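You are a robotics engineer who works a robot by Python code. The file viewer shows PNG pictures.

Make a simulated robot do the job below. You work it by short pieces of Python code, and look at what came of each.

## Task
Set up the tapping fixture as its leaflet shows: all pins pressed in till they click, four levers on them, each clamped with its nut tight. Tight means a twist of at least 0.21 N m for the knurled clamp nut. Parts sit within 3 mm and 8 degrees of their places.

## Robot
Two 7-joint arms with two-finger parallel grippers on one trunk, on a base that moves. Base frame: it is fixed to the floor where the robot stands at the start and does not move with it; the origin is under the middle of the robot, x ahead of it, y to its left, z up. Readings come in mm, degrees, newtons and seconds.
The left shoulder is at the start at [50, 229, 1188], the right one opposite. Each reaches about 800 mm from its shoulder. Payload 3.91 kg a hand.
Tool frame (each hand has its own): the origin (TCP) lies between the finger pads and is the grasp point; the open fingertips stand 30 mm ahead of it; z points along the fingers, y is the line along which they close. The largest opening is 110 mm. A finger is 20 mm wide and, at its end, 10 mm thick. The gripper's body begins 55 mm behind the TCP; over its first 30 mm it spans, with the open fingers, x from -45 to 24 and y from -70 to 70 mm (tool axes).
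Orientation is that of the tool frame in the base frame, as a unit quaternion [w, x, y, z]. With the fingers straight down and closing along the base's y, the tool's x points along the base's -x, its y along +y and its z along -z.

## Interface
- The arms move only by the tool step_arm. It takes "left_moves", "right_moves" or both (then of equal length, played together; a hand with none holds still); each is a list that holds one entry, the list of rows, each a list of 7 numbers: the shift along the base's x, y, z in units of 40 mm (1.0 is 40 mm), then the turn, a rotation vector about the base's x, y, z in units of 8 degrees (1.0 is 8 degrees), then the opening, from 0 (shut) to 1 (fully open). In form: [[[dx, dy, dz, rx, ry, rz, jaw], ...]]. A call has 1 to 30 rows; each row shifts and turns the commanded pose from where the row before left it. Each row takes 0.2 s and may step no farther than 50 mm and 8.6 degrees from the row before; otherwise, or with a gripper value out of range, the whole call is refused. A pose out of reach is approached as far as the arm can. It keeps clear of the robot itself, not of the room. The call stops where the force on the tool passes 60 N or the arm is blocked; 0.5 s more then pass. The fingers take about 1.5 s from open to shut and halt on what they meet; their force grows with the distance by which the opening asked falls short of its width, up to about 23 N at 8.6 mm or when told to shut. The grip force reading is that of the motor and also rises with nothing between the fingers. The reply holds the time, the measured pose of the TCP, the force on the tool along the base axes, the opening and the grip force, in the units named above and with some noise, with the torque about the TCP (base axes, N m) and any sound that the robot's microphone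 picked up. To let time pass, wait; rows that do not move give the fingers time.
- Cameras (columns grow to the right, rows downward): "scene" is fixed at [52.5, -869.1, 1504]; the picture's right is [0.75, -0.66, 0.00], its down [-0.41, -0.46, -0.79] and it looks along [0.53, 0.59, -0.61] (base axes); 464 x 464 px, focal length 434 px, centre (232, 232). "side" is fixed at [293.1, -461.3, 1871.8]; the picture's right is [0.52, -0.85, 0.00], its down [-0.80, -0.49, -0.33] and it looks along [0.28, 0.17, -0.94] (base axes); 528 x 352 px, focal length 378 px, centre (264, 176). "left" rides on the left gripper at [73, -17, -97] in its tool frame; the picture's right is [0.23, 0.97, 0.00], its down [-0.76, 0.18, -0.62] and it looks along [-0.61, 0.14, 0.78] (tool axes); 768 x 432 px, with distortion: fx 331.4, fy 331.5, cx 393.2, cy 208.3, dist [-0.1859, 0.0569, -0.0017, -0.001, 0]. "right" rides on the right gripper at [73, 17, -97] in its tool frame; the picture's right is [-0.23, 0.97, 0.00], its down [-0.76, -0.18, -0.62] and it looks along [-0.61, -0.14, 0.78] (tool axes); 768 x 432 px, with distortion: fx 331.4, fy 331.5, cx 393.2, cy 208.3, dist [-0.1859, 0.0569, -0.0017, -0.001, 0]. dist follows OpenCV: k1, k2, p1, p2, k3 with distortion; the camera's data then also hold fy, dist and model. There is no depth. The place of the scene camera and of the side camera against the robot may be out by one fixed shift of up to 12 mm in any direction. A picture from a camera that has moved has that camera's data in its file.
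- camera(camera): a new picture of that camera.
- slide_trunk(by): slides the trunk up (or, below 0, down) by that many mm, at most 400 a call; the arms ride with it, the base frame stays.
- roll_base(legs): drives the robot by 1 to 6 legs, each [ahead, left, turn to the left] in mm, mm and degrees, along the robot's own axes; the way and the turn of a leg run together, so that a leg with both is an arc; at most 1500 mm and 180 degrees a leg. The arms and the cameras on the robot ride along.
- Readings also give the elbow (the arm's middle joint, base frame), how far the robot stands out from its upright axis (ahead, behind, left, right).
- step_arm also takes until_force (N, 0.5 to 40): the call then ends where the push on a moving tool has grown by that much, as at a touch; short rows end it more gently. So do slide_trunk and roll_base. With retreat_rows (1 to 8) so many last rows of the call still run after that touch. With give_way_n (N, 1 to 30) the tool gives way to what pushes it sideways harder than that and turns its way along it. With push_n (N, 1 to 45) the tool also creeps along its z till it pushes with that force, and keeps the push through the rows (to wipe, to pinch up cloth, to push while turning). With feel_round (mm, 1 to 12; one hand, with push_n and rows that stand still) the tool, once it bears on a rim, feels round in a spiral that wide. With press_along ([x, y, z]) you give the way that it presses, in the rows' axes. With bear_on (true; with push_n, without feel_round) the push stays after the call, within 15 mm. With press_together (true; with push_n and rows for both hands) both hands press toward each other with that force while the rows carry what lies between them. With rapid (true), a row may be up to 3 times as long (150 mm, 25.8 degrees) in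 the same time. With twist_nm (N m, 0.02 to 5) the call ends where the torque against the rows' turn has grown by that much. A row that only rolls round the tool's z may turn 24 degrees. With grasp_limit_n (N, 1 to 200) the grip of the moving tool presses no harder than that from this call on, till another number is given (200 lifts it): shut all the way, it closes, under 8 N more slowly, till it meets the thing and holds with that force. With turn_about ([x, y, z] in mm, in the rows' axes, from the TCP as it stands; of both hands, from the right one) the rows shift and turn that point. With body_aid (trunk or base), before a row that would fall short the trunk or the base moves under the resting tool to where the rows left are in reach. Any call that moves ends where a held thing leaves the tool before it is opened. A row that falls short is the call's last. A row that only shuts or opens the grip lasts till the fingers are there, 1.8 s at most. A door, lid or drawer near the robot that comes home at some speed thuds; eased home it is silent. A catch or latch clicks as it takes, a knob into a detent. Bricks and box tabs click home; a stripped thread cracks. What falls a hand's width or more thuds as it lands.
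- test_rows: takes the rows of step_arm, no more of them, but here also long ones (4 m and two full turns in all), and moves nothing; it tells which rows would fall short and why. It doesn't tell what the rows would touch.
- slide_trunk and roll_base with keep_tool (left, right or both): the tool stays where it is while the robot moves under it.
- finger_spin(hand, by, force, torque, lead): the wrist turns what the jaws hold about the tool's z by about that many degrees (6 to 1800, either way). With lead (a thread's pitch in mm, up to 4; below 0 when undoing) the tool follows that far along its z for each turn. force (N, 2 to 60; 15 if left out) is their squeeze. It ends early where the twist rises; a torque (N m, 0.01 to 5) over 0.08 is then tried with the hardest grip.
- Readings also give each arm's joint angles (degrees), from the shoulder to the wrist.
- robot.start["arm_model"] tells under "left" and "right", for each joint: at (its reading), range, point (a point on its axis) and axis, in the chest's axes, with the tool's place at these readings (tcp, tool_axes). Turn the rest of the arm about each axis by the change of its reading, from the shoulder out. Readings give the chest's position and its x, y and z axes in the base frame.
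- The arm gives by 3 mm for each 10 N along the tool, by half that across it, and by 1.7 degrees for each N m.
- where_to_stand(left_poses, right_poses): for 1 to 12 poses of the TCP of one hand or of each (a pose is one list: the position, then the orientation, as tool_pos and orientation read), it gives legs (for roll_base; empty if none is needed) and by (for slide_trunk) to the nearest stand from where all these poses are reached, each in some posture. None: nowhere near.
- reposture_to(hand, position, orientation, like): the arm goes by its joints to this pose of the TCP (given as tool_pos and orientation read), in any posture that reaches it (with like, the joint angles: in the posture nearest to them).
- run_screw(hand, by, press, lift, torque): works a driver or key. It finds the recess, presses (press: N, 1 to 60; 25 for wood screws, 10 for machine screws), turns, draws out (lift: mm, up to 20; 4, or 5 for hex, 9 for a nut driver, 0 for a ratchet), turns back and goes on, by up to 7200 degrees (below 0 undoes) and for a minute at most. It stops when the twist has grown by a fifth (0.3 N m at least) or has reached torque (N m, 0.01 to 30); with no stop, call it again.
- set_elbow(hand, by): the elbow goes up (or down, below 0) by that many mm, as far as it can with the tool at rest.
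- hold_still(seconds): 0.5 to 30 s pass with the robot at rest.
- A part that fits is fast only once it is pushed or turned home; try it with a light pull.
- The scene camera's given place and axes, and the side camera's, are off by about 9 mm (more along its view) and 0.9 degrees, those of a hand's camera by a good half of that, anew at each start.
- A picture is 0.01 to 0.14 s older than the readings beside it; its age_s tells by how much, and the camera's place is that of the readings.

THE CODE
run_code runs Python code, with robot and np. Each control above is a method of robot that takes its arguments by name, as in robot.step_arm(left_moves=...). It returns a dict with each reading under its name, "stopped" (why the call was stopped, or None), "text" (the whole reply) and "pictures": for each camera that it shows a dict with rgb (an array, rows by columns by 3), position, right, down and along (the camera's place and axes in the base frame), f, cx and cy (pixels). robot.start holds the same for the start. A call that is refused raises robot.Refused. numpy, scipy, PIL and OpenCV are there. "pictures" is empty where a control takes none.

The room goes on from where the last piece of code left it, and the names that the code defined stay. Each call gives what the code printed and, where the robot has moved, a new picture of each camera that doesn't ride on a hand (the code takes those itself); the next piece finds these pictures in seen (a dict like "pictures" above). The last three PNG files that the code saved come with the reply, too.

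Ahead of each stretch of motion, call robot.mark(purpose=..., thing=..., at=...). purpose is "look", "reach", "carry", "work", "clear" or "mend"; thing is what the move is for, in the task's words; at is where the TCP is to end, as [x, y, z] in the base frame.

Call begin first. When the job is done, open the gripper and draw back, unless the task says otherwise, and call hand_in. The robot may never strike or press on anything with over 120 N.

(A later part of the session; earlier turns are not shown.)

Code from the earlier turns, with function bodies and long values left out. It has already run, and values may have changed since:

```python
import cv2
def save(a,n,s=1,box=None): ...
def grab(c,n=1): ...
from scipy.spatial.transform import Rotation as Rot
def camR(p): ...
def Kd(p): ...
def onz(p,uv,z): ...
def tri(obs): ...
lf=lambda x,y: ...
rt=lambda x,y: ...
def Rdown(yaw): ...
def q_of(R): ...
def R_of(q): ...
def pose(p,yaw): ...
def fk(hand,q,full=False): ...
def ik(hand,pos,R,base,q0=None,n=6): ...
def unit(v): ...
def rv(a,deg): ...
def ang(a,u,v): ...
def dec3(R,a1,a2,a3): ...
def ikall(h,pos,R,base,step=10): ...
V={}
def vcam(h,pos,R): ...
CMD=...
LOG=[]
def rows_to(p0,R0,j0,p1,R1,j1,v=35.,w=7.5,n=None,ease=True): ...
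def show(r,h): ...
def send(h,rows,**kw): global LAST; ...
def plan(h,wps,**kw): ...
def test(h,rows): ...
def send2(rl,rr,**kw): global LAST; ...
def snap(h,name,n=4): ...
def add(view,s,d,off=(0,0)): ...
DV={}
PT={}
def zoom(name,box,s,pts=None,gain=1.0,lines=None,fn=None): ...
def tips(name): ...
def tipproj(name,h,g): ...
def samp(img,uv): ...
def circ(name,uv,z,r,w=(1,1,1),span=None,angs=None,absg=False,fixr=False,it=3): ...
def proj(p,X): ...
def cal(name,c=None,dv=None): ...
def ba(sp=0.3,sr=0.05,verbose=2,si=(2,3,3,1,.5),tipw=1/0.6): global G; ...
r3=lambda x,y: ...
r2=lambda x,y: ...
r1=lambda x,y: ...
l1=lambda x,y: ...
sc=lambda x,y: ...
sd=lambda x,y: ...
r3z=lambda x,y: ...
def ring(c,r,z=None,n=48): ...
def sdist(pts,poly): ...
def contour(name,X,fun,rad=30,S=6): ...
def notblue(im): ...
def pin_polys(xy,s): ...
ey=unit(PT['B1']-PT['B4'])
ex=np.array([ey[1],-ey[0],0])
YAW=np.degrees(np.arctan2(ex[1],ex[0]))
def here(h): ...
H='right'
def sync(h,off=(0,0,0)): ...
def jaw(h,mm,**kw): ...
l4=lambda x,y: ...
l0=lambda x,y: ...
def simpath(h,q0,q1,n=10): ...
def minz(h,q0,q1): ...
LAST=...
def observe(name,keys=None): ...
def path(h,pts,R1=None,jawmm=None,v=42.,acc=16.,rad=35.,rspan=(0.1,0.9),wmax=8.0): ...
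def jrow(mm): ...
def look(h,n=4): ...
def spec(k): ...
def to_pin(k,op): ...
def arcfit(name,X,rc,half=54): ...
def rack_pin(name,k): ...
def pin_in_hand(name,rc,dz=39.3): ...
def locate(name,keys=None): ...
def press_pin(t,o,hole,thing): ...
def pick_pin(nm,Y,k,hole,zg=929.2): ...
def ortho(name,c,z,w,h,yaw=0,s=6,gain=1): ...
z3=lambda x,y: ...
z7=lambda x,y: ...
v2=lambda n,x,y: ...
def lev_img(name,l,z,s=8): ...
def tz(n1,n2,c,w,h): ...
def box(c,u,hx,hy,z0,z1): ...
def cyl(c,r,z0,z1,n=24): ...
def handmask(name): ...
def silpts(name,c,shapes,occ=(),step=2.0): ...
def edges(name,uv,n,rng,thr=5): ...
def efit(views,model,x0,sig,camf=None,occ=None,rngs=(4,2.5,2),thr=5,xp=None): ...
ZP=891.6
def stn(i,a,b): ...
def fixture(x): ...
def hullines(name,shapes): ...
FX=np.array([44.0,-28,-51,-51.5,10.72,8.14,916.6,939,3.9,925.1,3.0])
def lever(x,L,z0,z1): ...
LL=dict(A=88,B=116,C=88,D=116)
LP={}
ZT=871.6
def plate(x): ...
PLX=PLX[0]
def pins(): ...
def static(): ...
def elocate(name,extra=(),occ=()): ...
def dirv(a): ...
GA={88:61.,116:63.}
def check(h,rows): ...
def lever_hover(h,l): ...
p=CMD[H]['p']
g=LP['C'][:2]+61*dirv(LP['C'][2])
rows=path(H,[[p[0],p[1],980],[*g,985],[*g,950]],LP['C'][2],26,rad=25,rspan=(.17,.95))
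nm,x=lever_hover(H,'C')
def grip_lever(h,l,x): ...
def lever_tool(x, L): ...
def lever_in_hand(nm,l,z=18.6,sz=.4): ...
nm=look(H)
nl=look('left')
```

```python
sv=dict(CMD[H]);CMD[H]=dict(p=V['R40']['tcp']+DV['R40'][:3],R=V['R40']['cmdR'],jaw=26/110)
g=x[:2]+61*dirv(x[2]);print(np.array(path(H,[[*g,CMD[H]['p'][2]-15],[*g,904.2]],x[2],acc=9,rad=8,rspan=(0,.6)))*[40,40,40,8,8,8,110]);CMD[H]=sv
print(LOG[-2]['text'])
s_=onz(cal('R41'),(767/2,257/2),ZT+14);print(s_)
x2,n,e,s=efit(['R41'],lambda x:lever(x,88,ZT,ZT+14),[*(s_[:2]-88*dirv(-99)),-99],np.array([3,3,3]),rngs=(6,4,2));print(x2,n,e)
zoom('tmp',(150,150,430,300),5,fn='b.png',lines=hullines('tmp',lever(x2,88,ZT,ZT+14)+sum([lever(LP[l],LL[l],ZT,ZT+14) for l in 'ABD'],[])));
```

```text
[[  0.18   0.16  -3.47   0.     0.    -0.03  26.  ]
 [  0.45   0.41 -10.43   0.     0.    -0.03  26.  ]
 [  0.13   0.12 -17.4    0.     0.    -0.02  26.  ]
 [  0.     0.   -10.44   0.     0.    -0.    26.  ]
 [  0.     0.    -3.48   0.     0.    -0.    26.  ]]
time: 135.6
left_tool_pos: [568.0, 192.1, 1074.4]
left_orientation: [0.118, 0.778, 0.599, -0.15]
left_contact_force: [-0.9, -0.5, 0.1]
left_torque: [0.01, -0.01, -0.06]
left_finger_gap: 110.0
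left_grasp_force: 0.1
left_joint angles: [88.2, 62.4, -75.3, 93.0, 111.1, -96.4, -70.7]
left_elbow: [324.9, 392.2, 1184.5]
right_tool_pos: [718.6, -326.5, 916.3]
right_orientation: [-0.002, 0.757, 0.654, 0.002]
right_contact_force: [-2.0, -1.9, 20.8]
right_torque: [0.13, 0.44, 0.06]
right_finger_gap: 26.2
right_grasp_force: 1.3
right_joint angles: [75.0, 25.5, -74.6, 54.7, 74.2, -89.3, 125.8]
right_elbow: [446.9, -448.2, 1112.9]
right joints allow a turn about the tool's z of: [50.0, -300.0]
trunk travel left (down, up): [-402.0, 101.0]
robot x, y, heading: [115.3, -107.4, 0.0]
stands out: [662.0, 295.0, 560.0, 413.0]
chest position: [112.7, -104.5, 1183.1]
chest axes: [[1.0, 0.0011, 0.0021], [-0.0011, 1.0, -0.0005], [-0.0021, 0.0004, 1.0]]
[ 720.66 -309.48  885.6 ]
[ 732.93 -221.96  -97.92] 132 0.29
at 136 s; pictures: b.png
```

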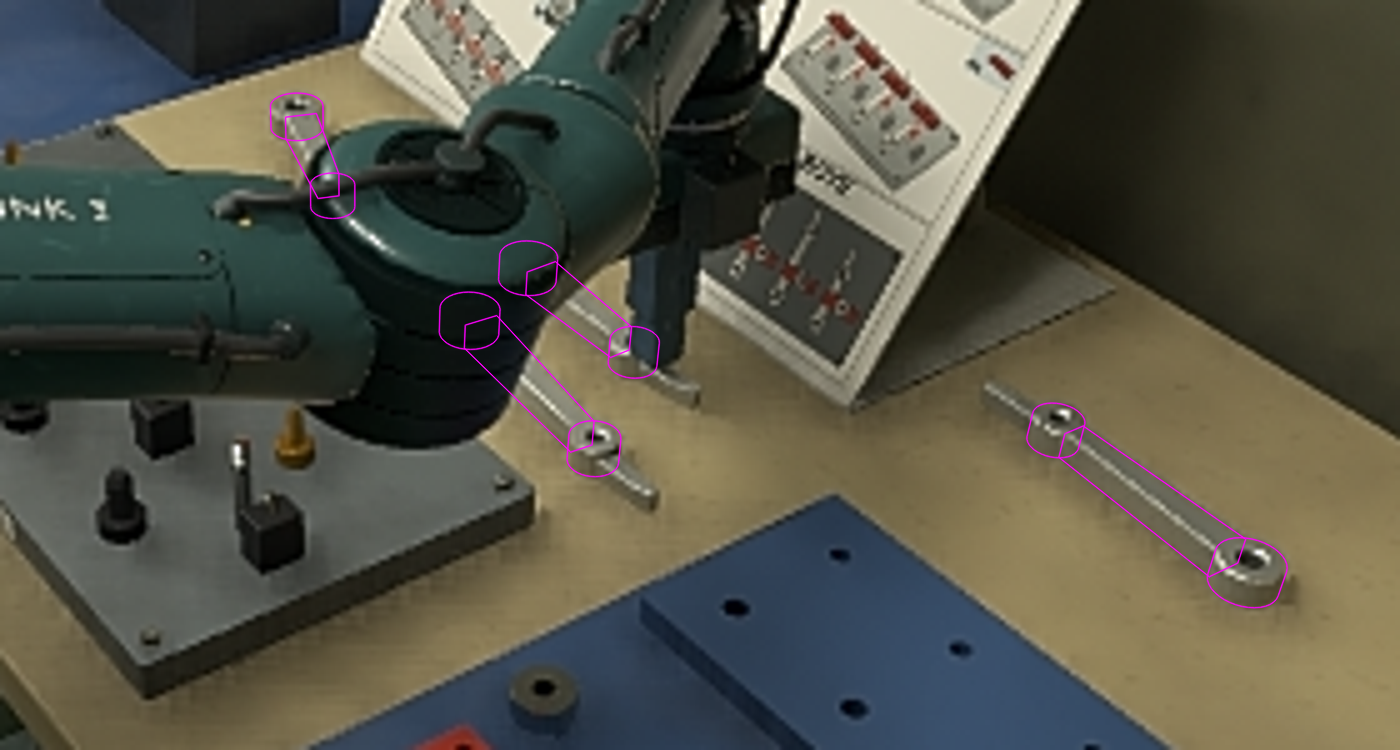

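```python
LP['C']=x2;g=x2[:2]+61*dirv(x2[2]);p=CMD[H]['p']
robot.mark(purpose='mend',thing='short lever',at=[*g,904])
rows=path(H,[[p[0],p[1],945],[*g,942]],x2[2],26,acc=9,rad=15)
for r_ in rows[:3]: r_[6]=0
send(H,check(H,rows));nm,x=lever_hover(H,'C')
```

```text
t 138.0 stop: None | right [724.6, -282.9, 942.4] ypr [-98.3   0.1   0.1] F [0.4, -0.5, 0.2] T [0.0, -0.02, 0.03] gap 26.2 grip 0.2 q [ 78.  20. -73.  53.  73. -93. 129.]
    right joints allow a turn about the tool's z of : [40.0, -300.0]
R43 tcp from cam [ 724.43 -283.91  942.85] cmd [ 724.52 -282.37  942.  ] rot err [ 0.05  0.04 -0.34]
lever [ 732.05 -222.79  -97.9 ] was [ 732.93 -221.96  -97.92] 191 0.16
at 138 s; pictures: scene, side, a.png
```

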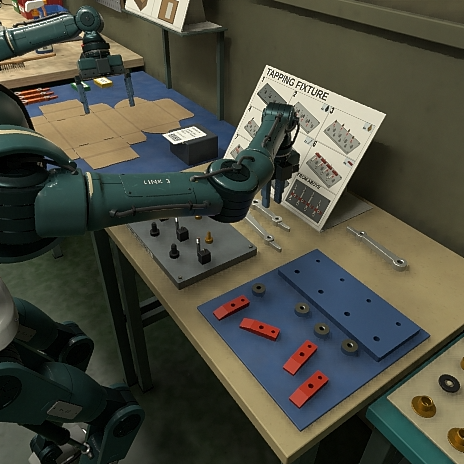

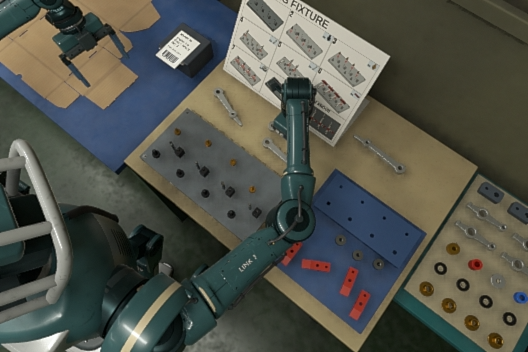

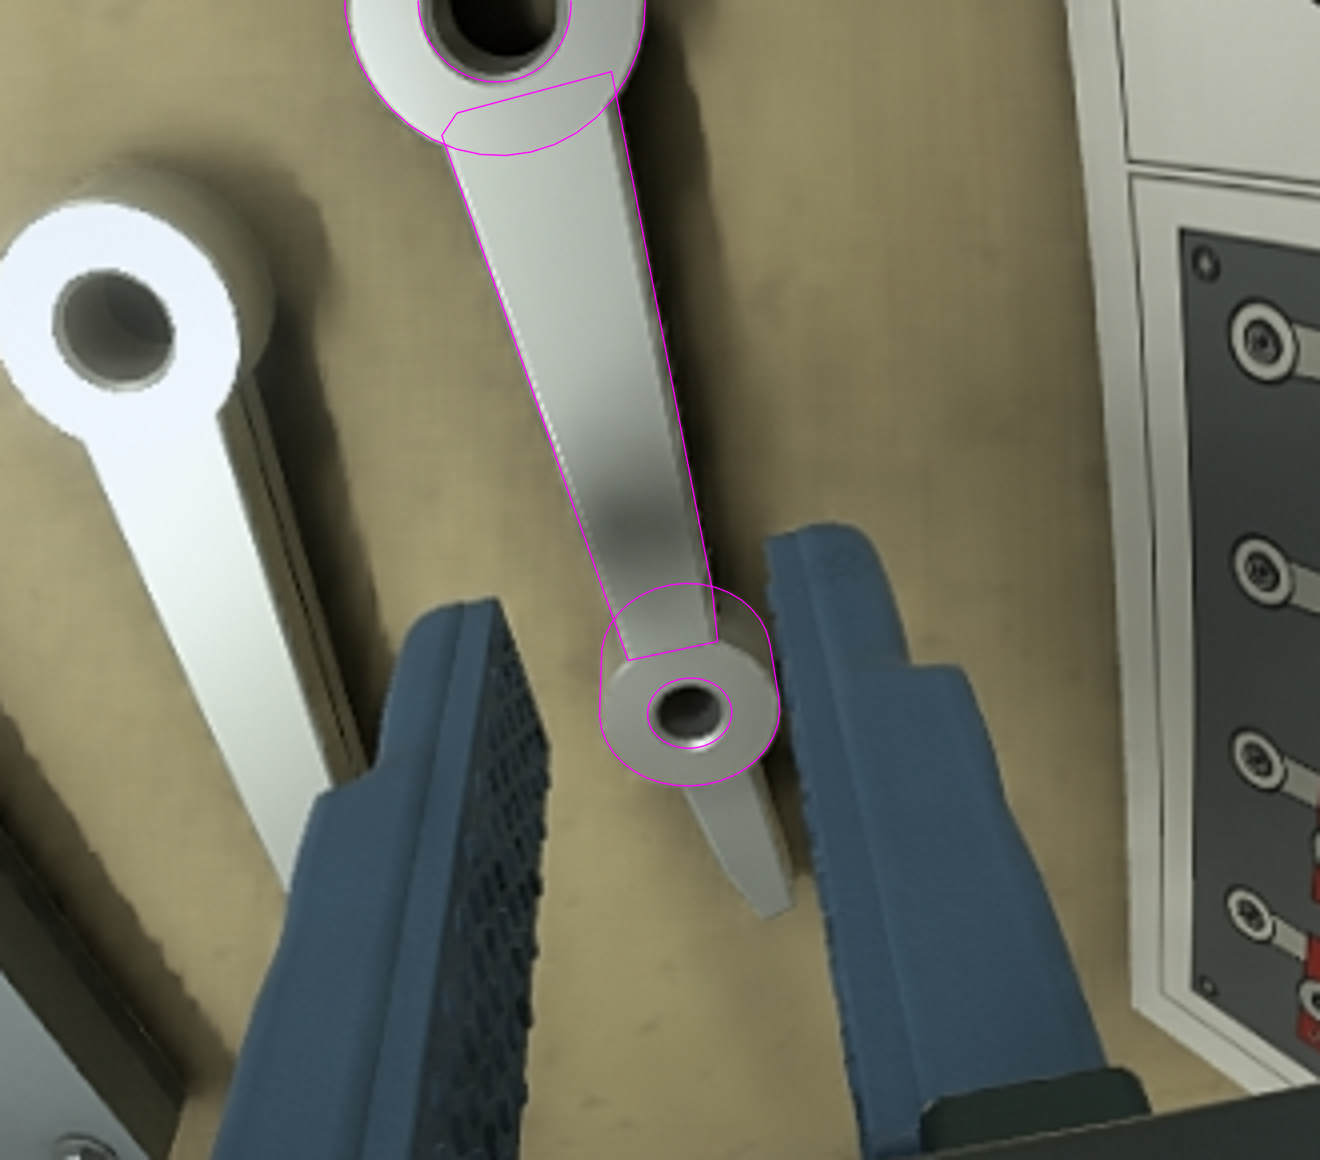

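```python
def grip_lever(h,l,x):
    g=x[:2]+GA[LL[l]]*dirv(x[2]);p=CMD[h]['p']
    r=send(h,check(h,path(h,[[*g,p[2]-12],[*g,904.2]],x[2],v=5,acc=9,rad=8,rspan=(0,.6))),until_force=4)
    assert not r['stopped']
    nm,x_=lever_hover(h,l);print('rel',x_[:2]+GA[LL[l]]*dirv(x_[2])-CMD[h]['p'][:2],CMD[h]['p'][2])
    u,X,rr,e=circ(nm,proj(cal(nm),np.r_[x_[:2]+LL[l]*dirv(x_[2]),ZT+14])[0],ZT+14,4.6,span=2)
    print('eye',X,rr,e);assert np.linalg.norm(x_[:2]-x[:2])<2.5 and 4<rr<5.6 and e<.4
    r=jaw(h,0);assert 9<r[h+'_finger_gap']<17
robot.mark(purpose='reach',thing='short lever',at=[*g,904])
grip_lever(H,'C',x);nm=look(H);lever_in_hand(nm,'C');
```

```text
t 140.1 stop: None | right [723.4, -281.8, 903.5] ypr [-98.3   0.1   0.1] F [0.1, -0.1, -1.0] T [-0.02, 0.01, 0.03] gap 26.2 grip 0.1 q [ 75.  19. -76.  51.  74. -88. 129.]
    right joints allow a turn about the tool's z of : [40.0, -300.0]
R44 tcp from cam [ 723.65 -282.23  903.66] cmd [ 723.67 -283.21  904.2 ] rot err [ 0.11 -0.02 -0.34]
lever [ 731.84 -222.86  -98.  ] was [ 732.93 -221.96  -97.92] 245 0.33
rel [-0.23 -0.85] 903.7870835377172
eye [ 719.76 -309.71  885.6 ] 4.408643850851832 0.07383759061220996
t 140.6 stop: None | right [723.4, -281.7, 903.4] ypr [-98.3   0.1   0.1] F [-0.2, -0.3, 0.6] T [-0.04, 0.03, -0.03] gap 14.3 grip 23.3 q [ 75.  19. -76.  51.  74. -88. 129.]
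    left_mean force : [-0.07, 0.21, -0.07]
    right_mean force : [-0.16, -0.04, 0.06]
    right joints allow a turn about the tool's z of : [40.0, -300.0]
R45 tcp from cam [ 723.65 -282.13  903.56] cmd [ 723.57 -282.41  903.79] rot err [ 0.11 -0.01 -0.33]
in hand [59.32  0.2   0.45 19.12 -0.83] 151 0.13 sd [0.06 0.03 0.04 0.09 0.09] big [ 731.89 -223.43  869.75] small [ 719.98 -310.62  870.85]
at 141 s; pictures: scene, side, a.png
```

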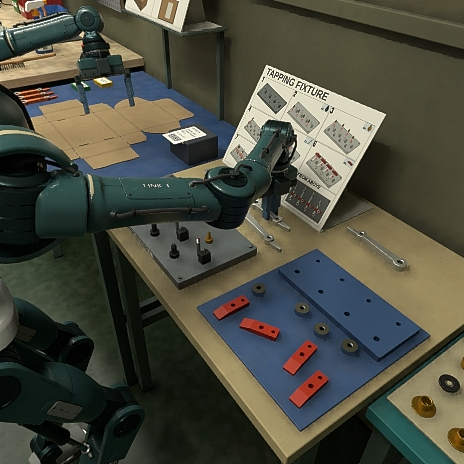

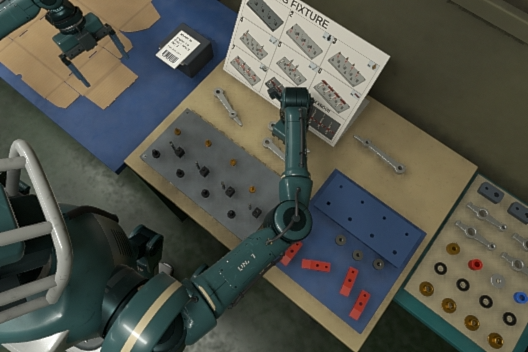

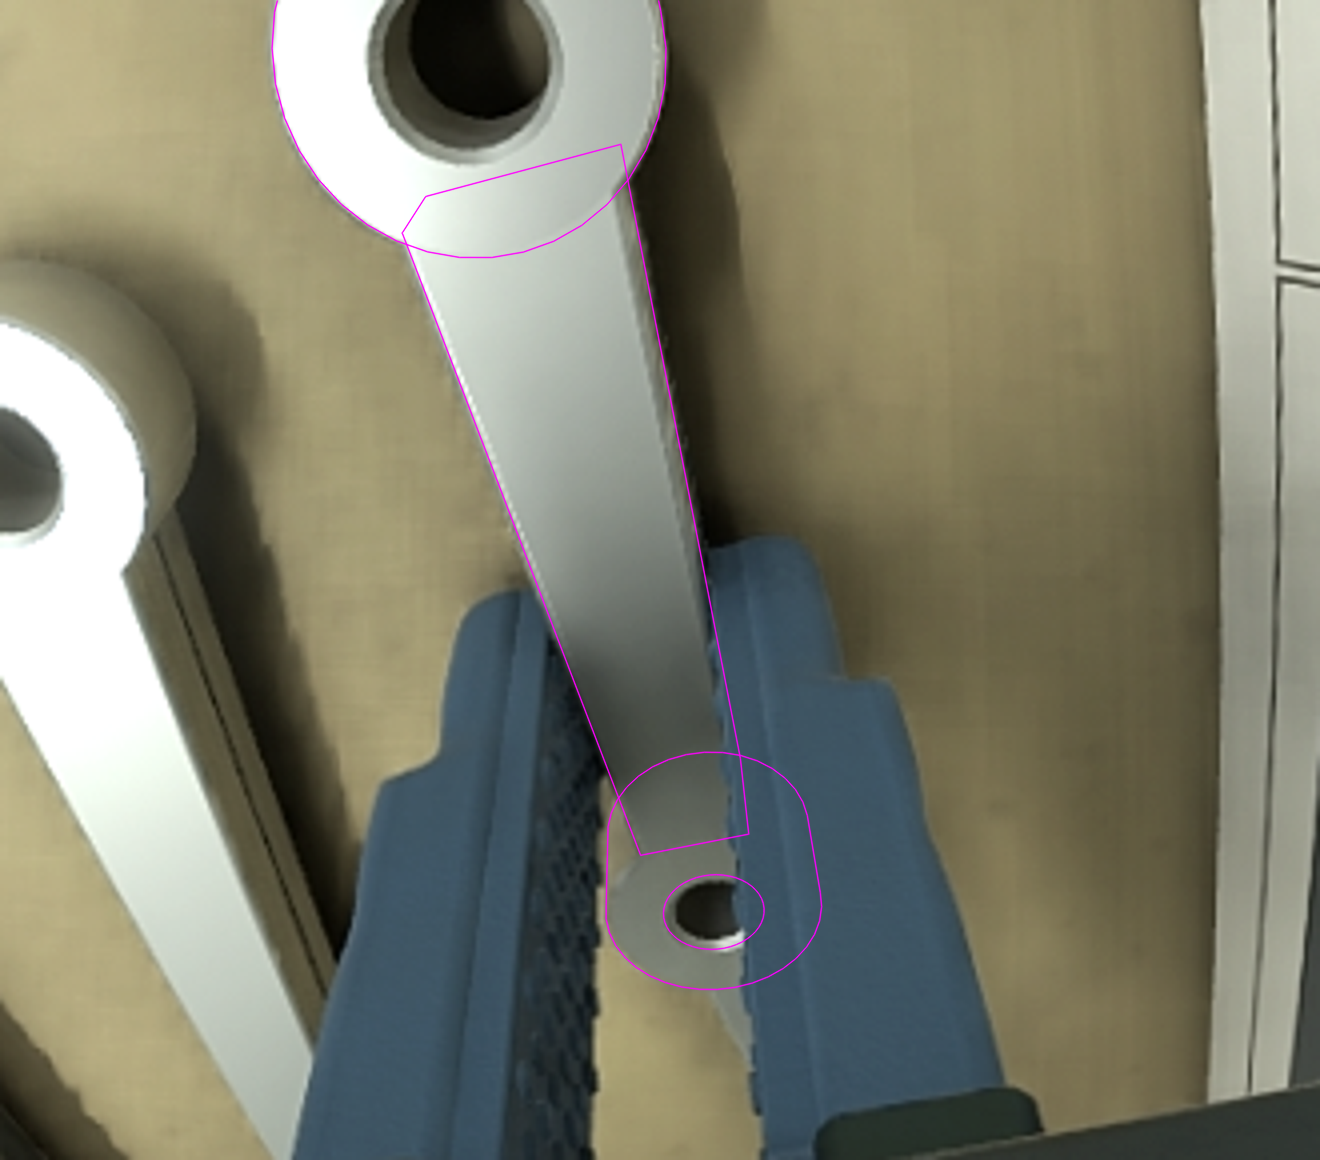

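```python
LD=np.array([15,12,9,5.9])
def lever(x,L,z0,z1,D=None):
    D=LD if D is None else D
    u=np.array([np.cos(np.radians(x[2])),np.sin(np.radians(x[2])),0]);v=np.array([-u[1],u[0],0]);b=np.r_[x[:2],0]
    sh=np.array([b+a*u+s*w*v+[0,0,z] for z in (z0,z1) for a,w in ((11,D[2]),(L-10,D[3])) for s in (1,-1)])
    return [cyl(b,D[0],z0,z1,36),cyl(b+L*u,D[1],z0,z1,36),sh]
Ds=[]
for v in ('R43','R44'):
    r_=efit([v],lambda x:lever(x,88,ZT,ZT+14,x[3:]),np.r_[732,-222.8,-98,LD],np.ones(7));print(r_);Ds.append(r_[0][3:])
LD=np.mean(Ds,0)
xh,b,sm,S=lever_in_hand('R45','C',18.0,.2)
def carry_lever(h,l,i,xh,zc=992):
    p=CMD[h]['p'];g=stn(i,xh[0],0)[:2]
    robot.mark(purpose='carry',thing=('short' if LL[l]==88 else 'long')+' lever',at=[*g,932])
    Ltot=(zc-p[2])+np.linalg.norm(g-p[:2])+30
    send(h,check(h,path(h,[[p[0],p[1],zc],[*g,zc],[*g,962]],YAW,0,rad=[45,15],rspan=(45/Ltot,1-25/Ltot),v=35,acc=12)))
def align_lever(h,l,i,z):
    nm=look(h);p=V[nm];DV[nm]=np.r_[(p['meas']-p['tcp'])/2,0,0,0]
    S=[s@p['Rt'].T+p['tcp']+DV[nm][:3] for s in lever_tool([GA[LL[l]],0,0,z,0],LL[l])]
    t=elocate(nm,occ=S+PLACED);xh,b,sm,S=lever_in_hand(nm,l,z,.2)
    eb=(b-PT['B%d'%i]);es=(sm-PT['S%d'%i]);print('err big',eb@ex,eb@ey,'small',es@ex,es@ey)
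    zoom(nm,(130,0,660,290),2.9,lines=hullines(nm,S+fixture(FX)+pins()),gain=1.2,fn='a.png')
    return t,eb,es
PLACED=[]
carry_lever(H,'C',4,xh);t,eb,es=align_lever(H,'C',4,18.0)
```

```text
(array([ 732.01, -222.94,  -97.87,   14.86,   12.03,    8.96,    5.83]), 192, 0.14, array([0.03, 0.06, 0.03, 0.04, 0.04, 0.03, 0.05]))
(array([ 731.77, -223.19,  -98.02,   14.77,   11.93,    8.79,    6.12]), 244, 0.2, array([0.02, 0.04, 0.02, 0.02, 0.04, 0.03, 0.04]))
in hand [59.47  0.29  0.37 18.51 -0.12] 153 0.14 sd [0.06 0.03 0.04 0.09 0.08] big [ 732.1  -223.22  871.05] small [ 720.05 -310.39  871.06]
t 144.5 stop: None | right [503.5, -274.6, 963.3] ypr [-6.7 -0.  -0.2] F [0.1, -0.8, -2.1] T [-0.01, -0.02, 0.01] gap 14.2 grip 22.9 q [ 73.  47. -77. 119.  80. -96.  77.]
    right joints allow a turn about the tool's z of : [90.0, -250.0]
R46 tcp from cam [ 502.5  -276.31  961.17] cmd [ 503.49 -274.83  962.  ] rot err [-0.34  0.06  0.09]
R46 true tcp [ 503.   -275.6   961.51] dv [ 0.5   0.71  0.34  0.05 -0.17 -0.06] n 540 res 0.18 sd [0.04 0.03 0.04]
in hand [59.52  0.52  0.56 18.09 -0.17] 146 0.21 sd [0.06 0.05 0.06 0.11 0.09] big [ 443.97 -268.76  929.12] small [ 531.45 -278.3   929.58]
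err big -0.34936890150358685 -1.0380454575233036 small -0.4059961230959698 -0.2202149817558148
at 145 s; pictures: scene, side, a.png
```

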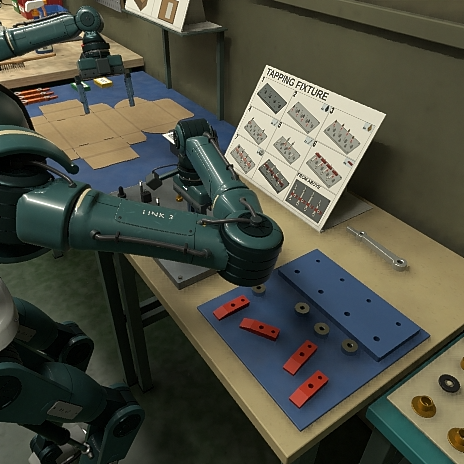

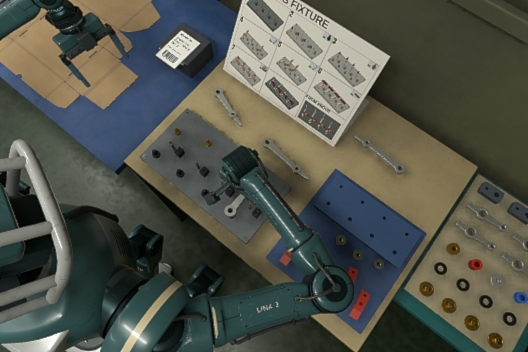

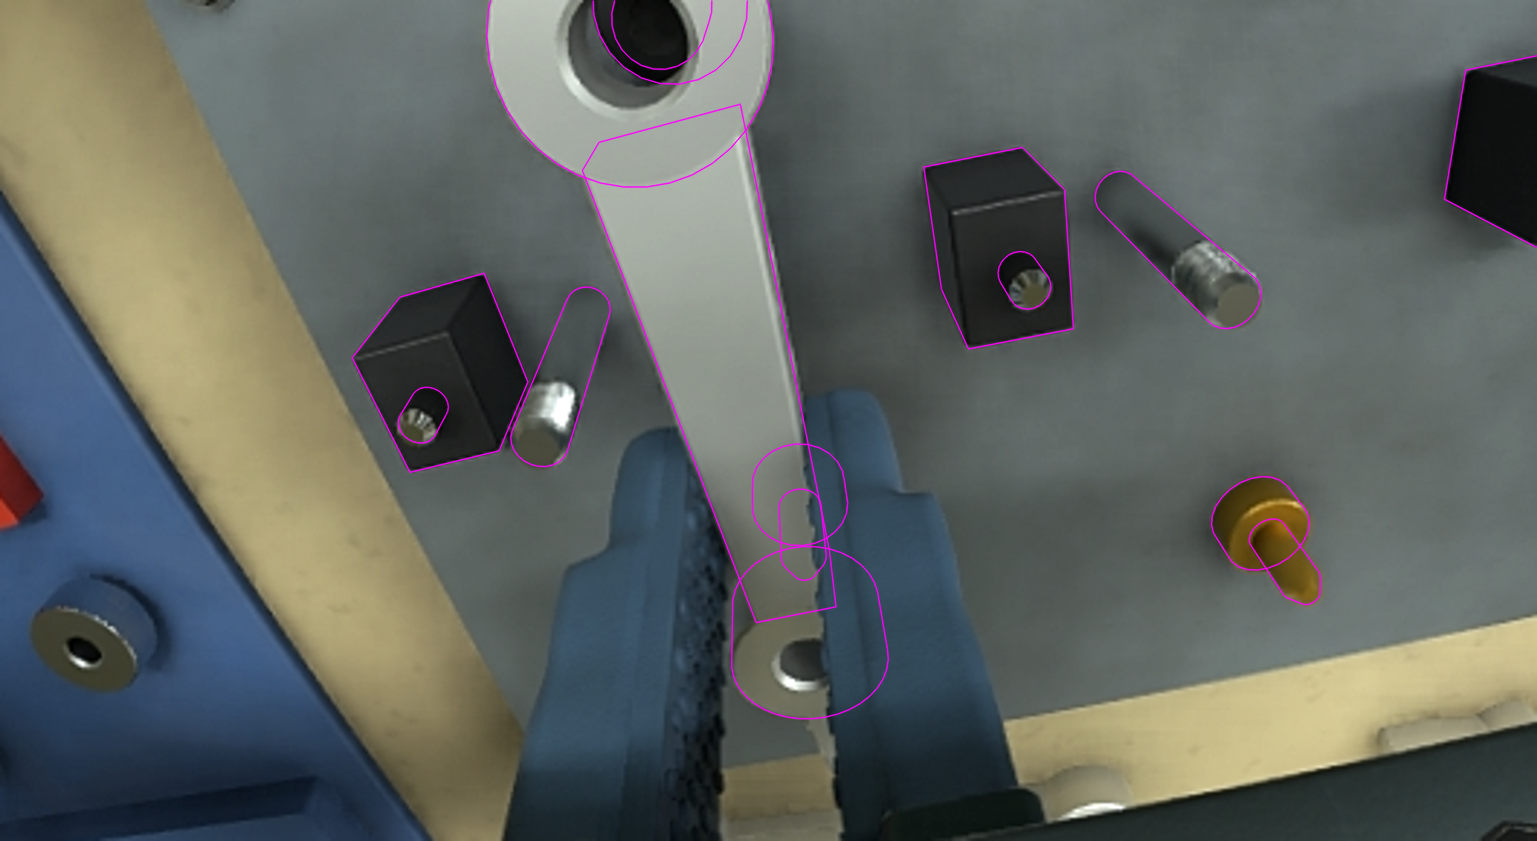

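```python
def seat_lever(h,l,t,eb,es,z):
    L=LL[l];a=GA[L]/L;e=((1-a)*eb+a*es)[:2];dyaw=-np.degrees((es@ey-eb@ey)/L)
    CMD[h]['p']=t.copy();zs=ZP+8+14+z
    rows=[[-e[0]/40,-e[1]/40,-3/40,0,0,dyaw/8,0]];n=int(np.ceil((t[2]-3-(zs-4))/3.2));rows+=[[0,0,-(t[2]-3-(zs-4))/n/40,0,0,0,0]]*n
    r=send(h,rows,until_force=6)
    nm=look(h);p=V[nm];DV[nm]=np.r_[(p['meas']-p['tcp'])/2,0,0,0]
    S=[s@p['Rt'].T+p['tcp']+DV[nm][:3] for s in lever_tool([GA[L],0,0,z,0],L)]
    t2=elocate(nm,occ=S+PLACED);lever_in_hand(nm,l,z,.2);print('seat z wanted',zs,'is',t2[2])
    CMD[h]['p']=t2-[0,0,max(0,r[h+'_contact_force'][2])/2.3];return t2[2]-zs
seat_lever(H,'C',t,eb,es,18.0)
```

```text
t 147.3 stop: stopped in row 11 (right hand): the force on the tool changed by as much as was asked; the commanded pose now lies on the row's line, as far along as the tool got | right [504.6, -273.4, 935.1] ypr [-7.1 -0.  -0.2] F [-0.5, 1.0, 0.5] T [0.02, -0.03, 0.02] gap 14.2 grip 22.7 q [ 70.  47. -78. 118.  77. -94.  77.]
    right joints allow a turn about the tool's z of : [100.0, -250.0]
    stopped in row 11 (right hand) : the force on the tool changed by as much as was asked; the commanded pose now lies on the row's line, as far along as the tool got
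R47 tcp from cam [ 504.17 -275.01  934.64] cmd [ 503.44 -275.17  927.6 ] rot err [-0.26  0.06  0.11]
R47 true tcp [ 503.77 -274.93  934.64] dv [-0.4   0.08 -0.    0.04 -0.03 -0.05] n 597 res 0.2 sd [0.02 0.02 0.03]
in hand [59.56  0.49  0.53 17.99  0.02] 147 0.24 sd [0.07 0.05 0.06 0.11 0.09] big [ 444.67 -267.53  902.67] small [ 532.06 -277.9   902.64]
seat z wanted 931.6 is 934.6393559279658
at 147 s; pictures: scene, side, a.png
```

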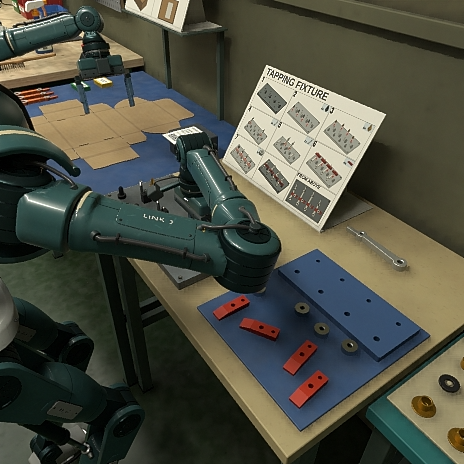

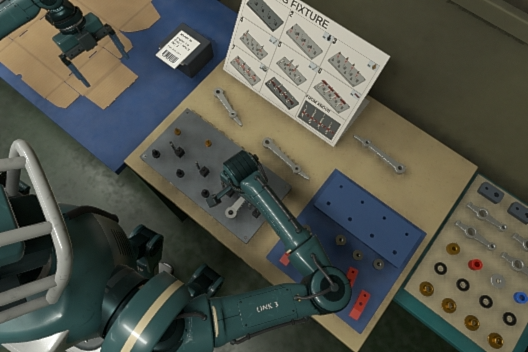

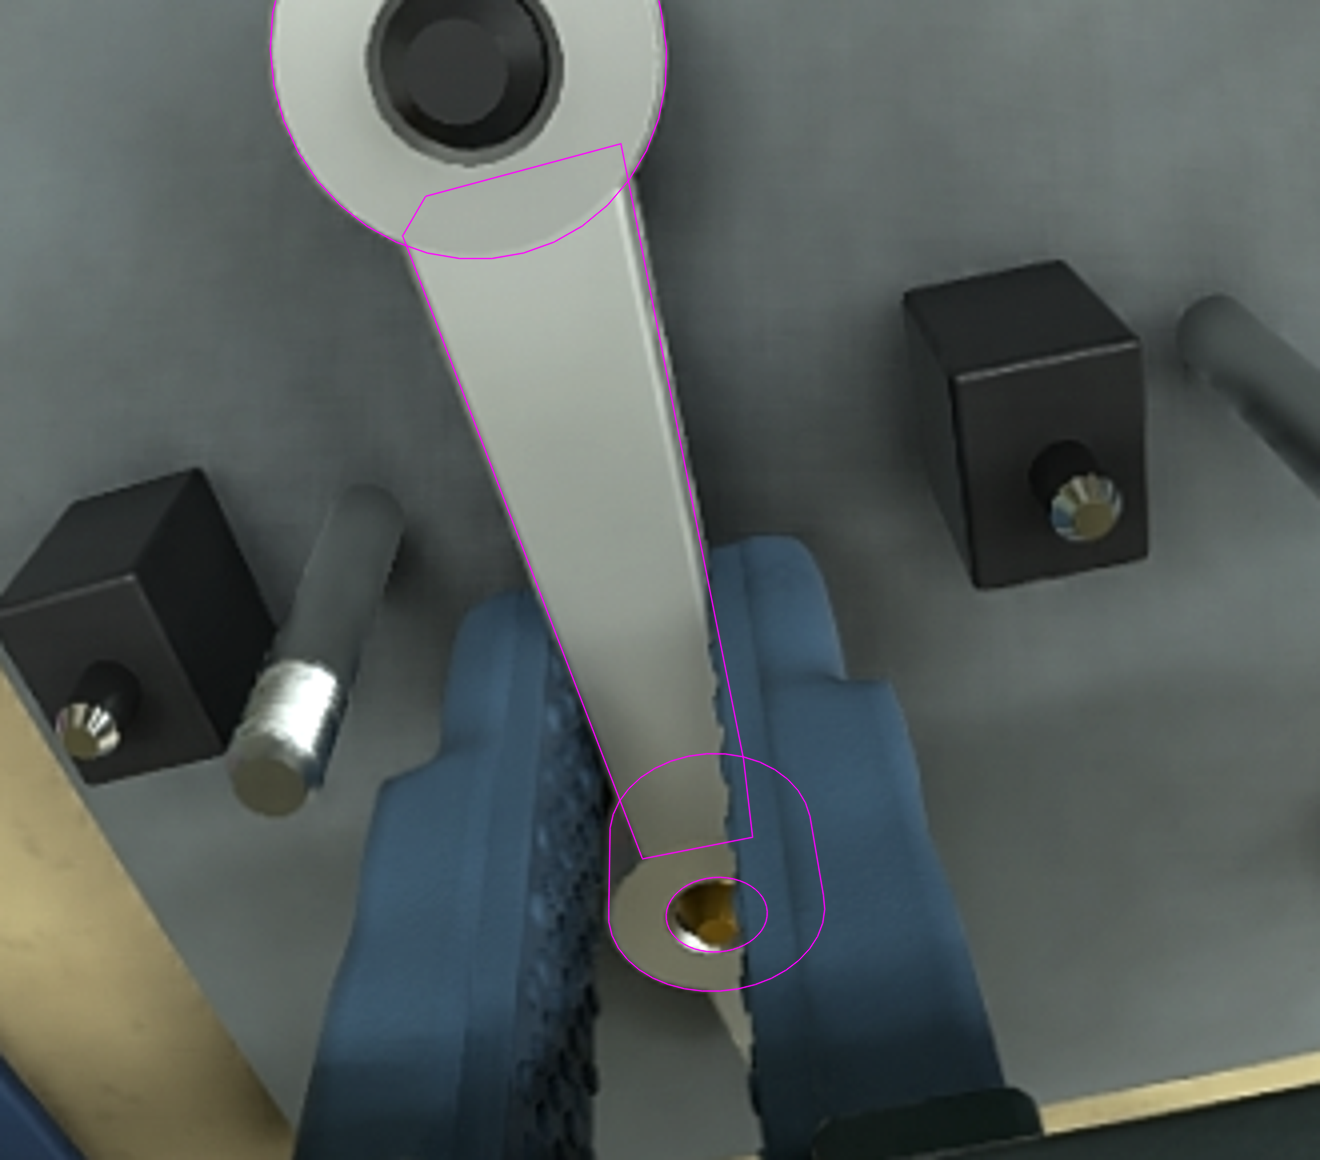

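```python
ZL=885.6
def placed_lever(i,L): return lever([*PT['B%d'%i][:2],YAW],L,900.6,916.6)+[box(stn(i,L+28,1),ex,18,7,903,914)]
PLACED+=placed_lever(4,88)
robot.mark(purpose='clear',thing='short lever',at=[*CMD[H]['p'][:2],985])
jaw(H,19.5);p=CMD[H]['p'];gB=LP['B'][:2]+63*dirv(LP['B'][2]);gA=LP['A'][:2]+61*dirv(LP['A'][2])
rr=path(H,[[p[0],p[1],988],[*gB,988],[*gB,945]],LP['B'][2],26,rad=[15,25],rspan=(.19,.93))
for r_ in rr[:2]: r_[6]=19.5/110
rl=path('left',[[*gA,1000],[*gA,945]],LP['A'][2],26,rad=40,rspan=(0.02,.85))
print(len(rl),len(rr));test('left',rl);test(H,rr);test('left',rl+[[0,0,-41/40,0,0,0,.3]])
print('box',tri([sd(292,92),sc(452,-90)]) , tri([sd(328,312),sc(438,64)]))
```

```text
t 147.9 stop: None | right [504.5, -273.5, 935.0] ypr [-7.1 -0.  -0.2] F [0.3, -0.3, -0.3] T [-0.05, 0.03, 0.0] gap 19.0 grip 0.0 q [ 70.  47. -78. 118.  77. -94.  77.]
    left_mean force : [-0.04, 0.0, 0.07]
    right_mean force : [-0.22, 0.14, -0.03]
    right joints allow a turn about the tool's z of : [100.0, -250.0]
12 19
every row is in reach
every row is in reach
every row is in reach
box (array([872.41, 207.64, 903.79]), array([9.74, 9.74])) (array([754.78,  90.8 , 849.04]), array([0.33, 0.33]))
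at 148 s; pictures: scene, side
```

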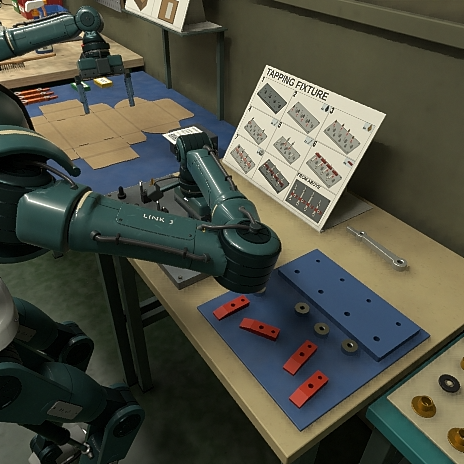

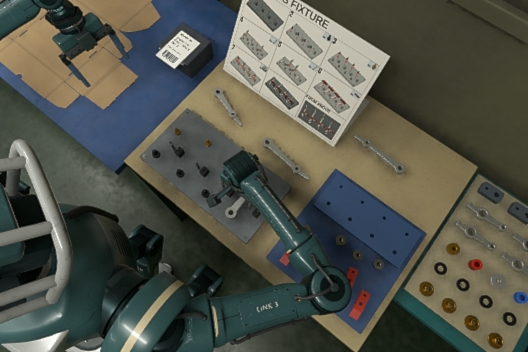

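```python
def seat_lever(h,l,t,eb,es,z):
    L=LL[l];a=GA[L]/L;e=((1-a)*eb+a*es)[:2];dyaw=-np.degrees((es@ey-eb@ey)/L)
    CMD[h]['p']=t.copy();zs=916.6+z
    rows=[[-e[0]/40,-e[1]/40,-2/40,0,0,dyaw/8,0]];D=t[2]-2-(zs-6);n=int(np.ceil(D/3.2));rows+=[[0,0,-D/n/40,0,0,0,0]]*n
    r=send(h,rows,until_force=6)
    nm=look(h);p=V[nm];DV[nm]=np.r_[(p['meas']-p['tcp'])/2,0,0,0]
    S=[s@p['Rt'].T+p['tcp']+DV[nm][:3] for s in lever_tool([GA[L],0,0,z,0],L)]
    t2=elocate(nm,occ=S+PLACED);lever_in_hand(nm,l,z,.2);print('seat z wanted',zs,'is',t2[2])
    CMD[h]['p']=t2-[0,0,max(0,r[h+'_contact_force'][2])/2.3];return t2[2]-zs
robot.mark(purpose='reach',thing='short lever',at=[*gA,904])
rl=path('left',[[*gA,1000],[*gA,945]],LP['A'][2],26,rad=40,rspan=(0.02,.85),v=21,acc=9);print(len(rl))
send2(rl,rr);nm,x=lever_hover('left','A')
```

```text
20
t 152.4 stop: None | left [712.8, -78.8, 946.2] ypr [-116.1    0.3    0. ] F [-0.1, 0.1, 0.2] T [-0.01, 0.01, 0.02] gap 25.7 grip 0.1 q [ 85.  -0. -90.  41.  87. -86. -75.]
    left joints allow a turn about the tool's z of : [90.0, -240.0]
    right joints allow a turn about the tool's z of : [30.0, -310.0]
t 152.4 stop: None | right [664.2, -298.2, 943.5] ypr [-103.1    0.1   -0.3] F [1.0, -0.4, -0.2] T [0.0, 0.04, 0.01] gap 25.9 grip 0.0 q [ 74.  33. -74.  77.  76. -95. 145.]
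    left joints allow a turn about the tool's z of : [90.0, -240.0]
    right joints allow a turn about the tool's z of : [30.0, -310.0]
L48 tcp from cam [712.83 -78.05 946.71] cmd [713.17 -78.36 945.  ] rot err [ 0.05 -0.09  0.43]
lever [ 741.1   -23.04 -116.65] was [ 740.39  -23.77 -116.51] 169 0.28
at 152 s; pictures: scene, side, a.png
```

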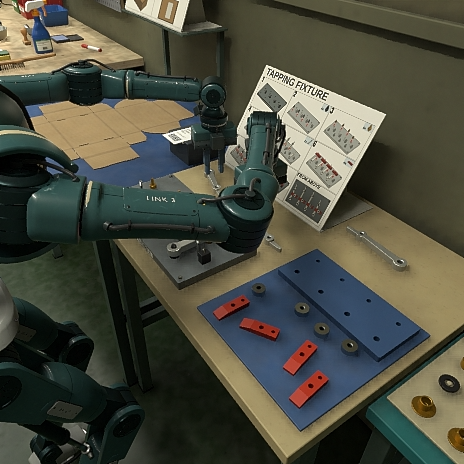

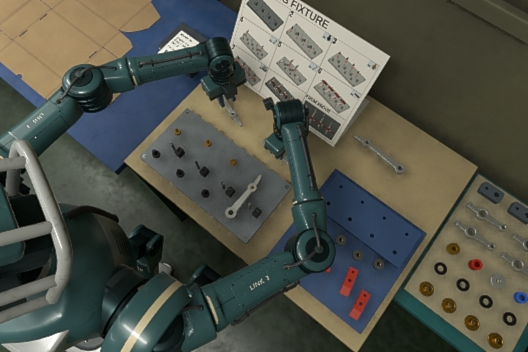

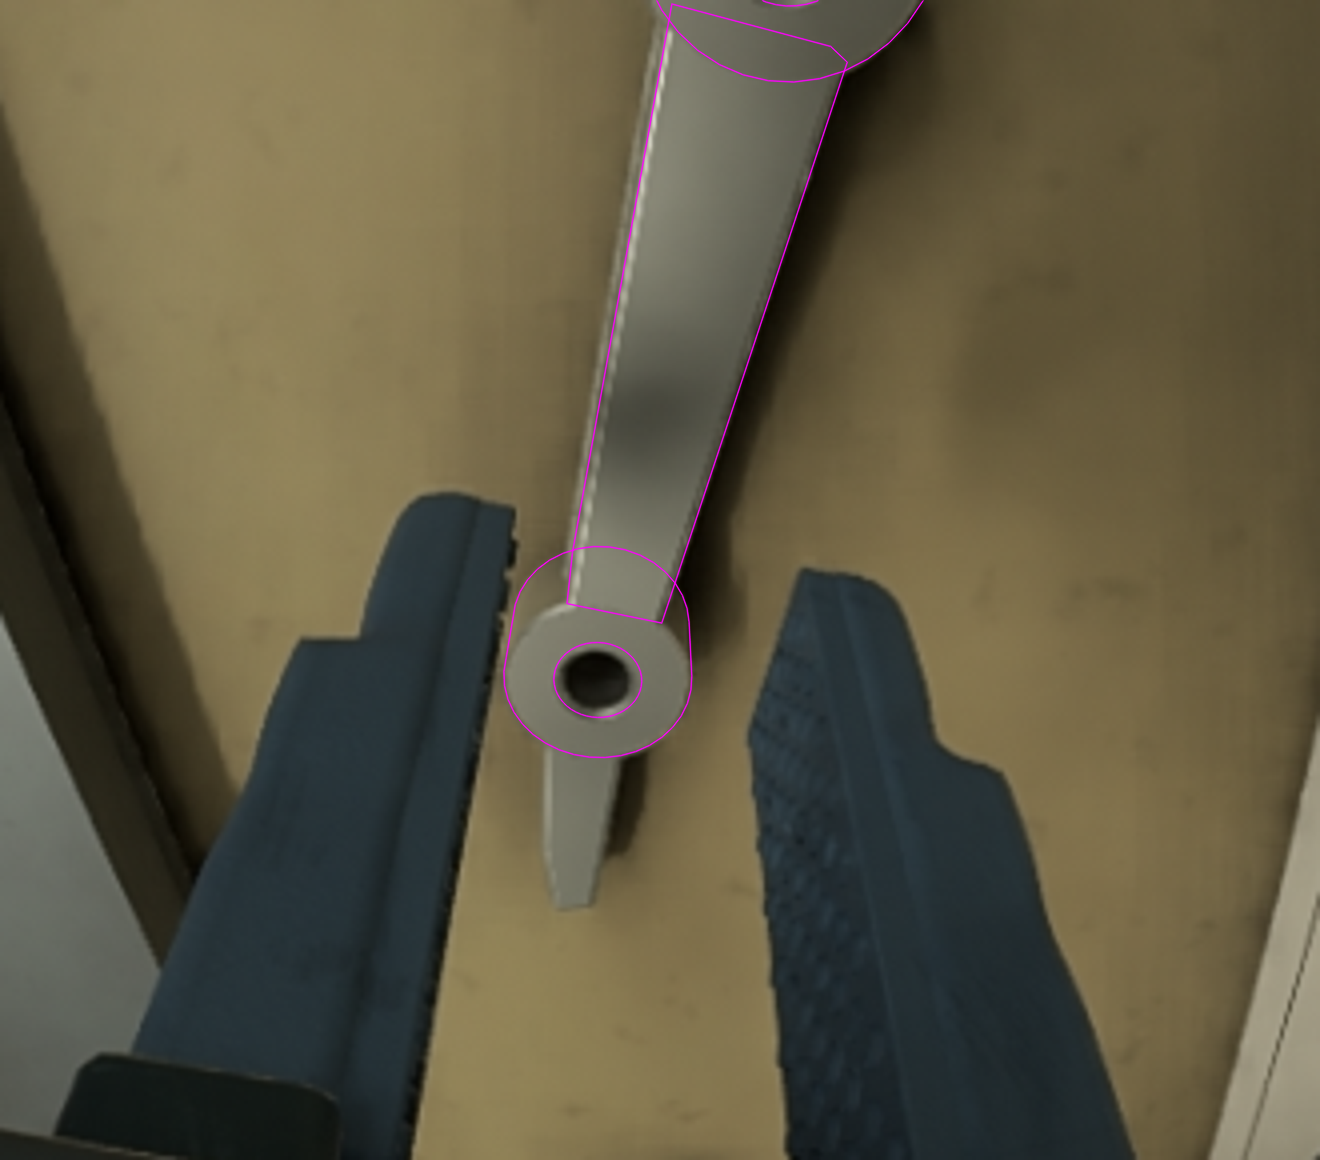

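```python
grip_lever('left','A',x);zA=CMD['left']['p'][2]-ZL;nm=look('left');xh,b,sm,S=lever_in_hand(nm,'A',zA,.3)
carry_lever('left','A',1,xh);t,eb,es=align_lever('left','A',1,zA)
```

```text
t 154.7 stop: None | left [714.4, -77.1, 904.0] ypr [-116.6    0.1    0.1] F [-0.4, -0.3, 0.3] T [-0.02, -0.01, 0.0] gap 25.7 grip 0.0 q [ 81.  -2. -91.  37.  85. -82. -77.]
    left joints allow a turn about the tool's z of : [90.0, -250.0]
L49 tcp from cam [713.22 -76.55 903.02] cmd [713.74 -77.56 904.2 ] rot err [ 0.03 -0.15  0.08]
lever [ 741.02  -22.93 -116.52] was [ 740.39  -23.77 -116.51] 208 0.28
rel [-0.   -0.44] 903.7399809003215
eye [ 701.83 -101.23  885.6 ] 4.312308923013346 0.052862278324576906
t 155.2 stop: None | left [714.4, -77.1, 904.0] ypr [-116.6    0.1    0.1] F [-0.3, -0.8, 0.0] T [0.05, 0.02, -0.01] gap 14.2 grip 22.8 q [ 81.  -2. -91.  37.  85. -82. -77.]
    left_mean force : [0.23, -0.43, -0.1]
    right_mean force : [-0.05, 0.07, 0.22]
    left joints allow a turn about the tool's z of : [90.0, -250.0]
L50 tcp from cam [713.21 -76.53 902.91] cmd [713.78 -77.07 903.74] rot err [ 0.04 -0.15  0.08]
in hand [59.3   1.09 -0.3  21.72 -3.55] 131 0.23 sd [0.09 0.06 0.11 0.16 0.22] big [740.83 -24.57 863.84] small [ 701.12 -102.92  869.13]
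t 159.7 stop: None | left [535.7, -0.8, 961.7] ypr [-6.4 -0.1  0. ] F [-0.4, 0.7, -0.7] T [0.0, -0.02, -0.04] gap 14.1 grip 22.5 q [ 85.  34. -90. 108.  86. -89.  67.]
    left joints allow a turn about the tool's z of : [240.0, -100.0]
L51 tcp from cam [535.37  -0.24 960.83] cmd [536.13  -0.46 962.  ] rot err [ 0.   -0.25  0.34]
L51 true tcp [536.11  -1.03 961.42] dv [ 0.73 -0.79  0.59  0.04  0.15 -0.07] n 381 res 0.25 sd [0.06 0.03 0.11]
in hand [60.12  0.48 -0.22 20.16 -2.86] 130 0.11 sd [0.07 0.04 0.07 0.11 0.16] big [476.95   6.49 924.37] small [564.21  -3.88 928.92]
err big -0.28663677435205387 -0.125285402087369 small -0.5046968741220971 -0.06879770705508131
at 160 s; pictures: scene, side, a.png
```

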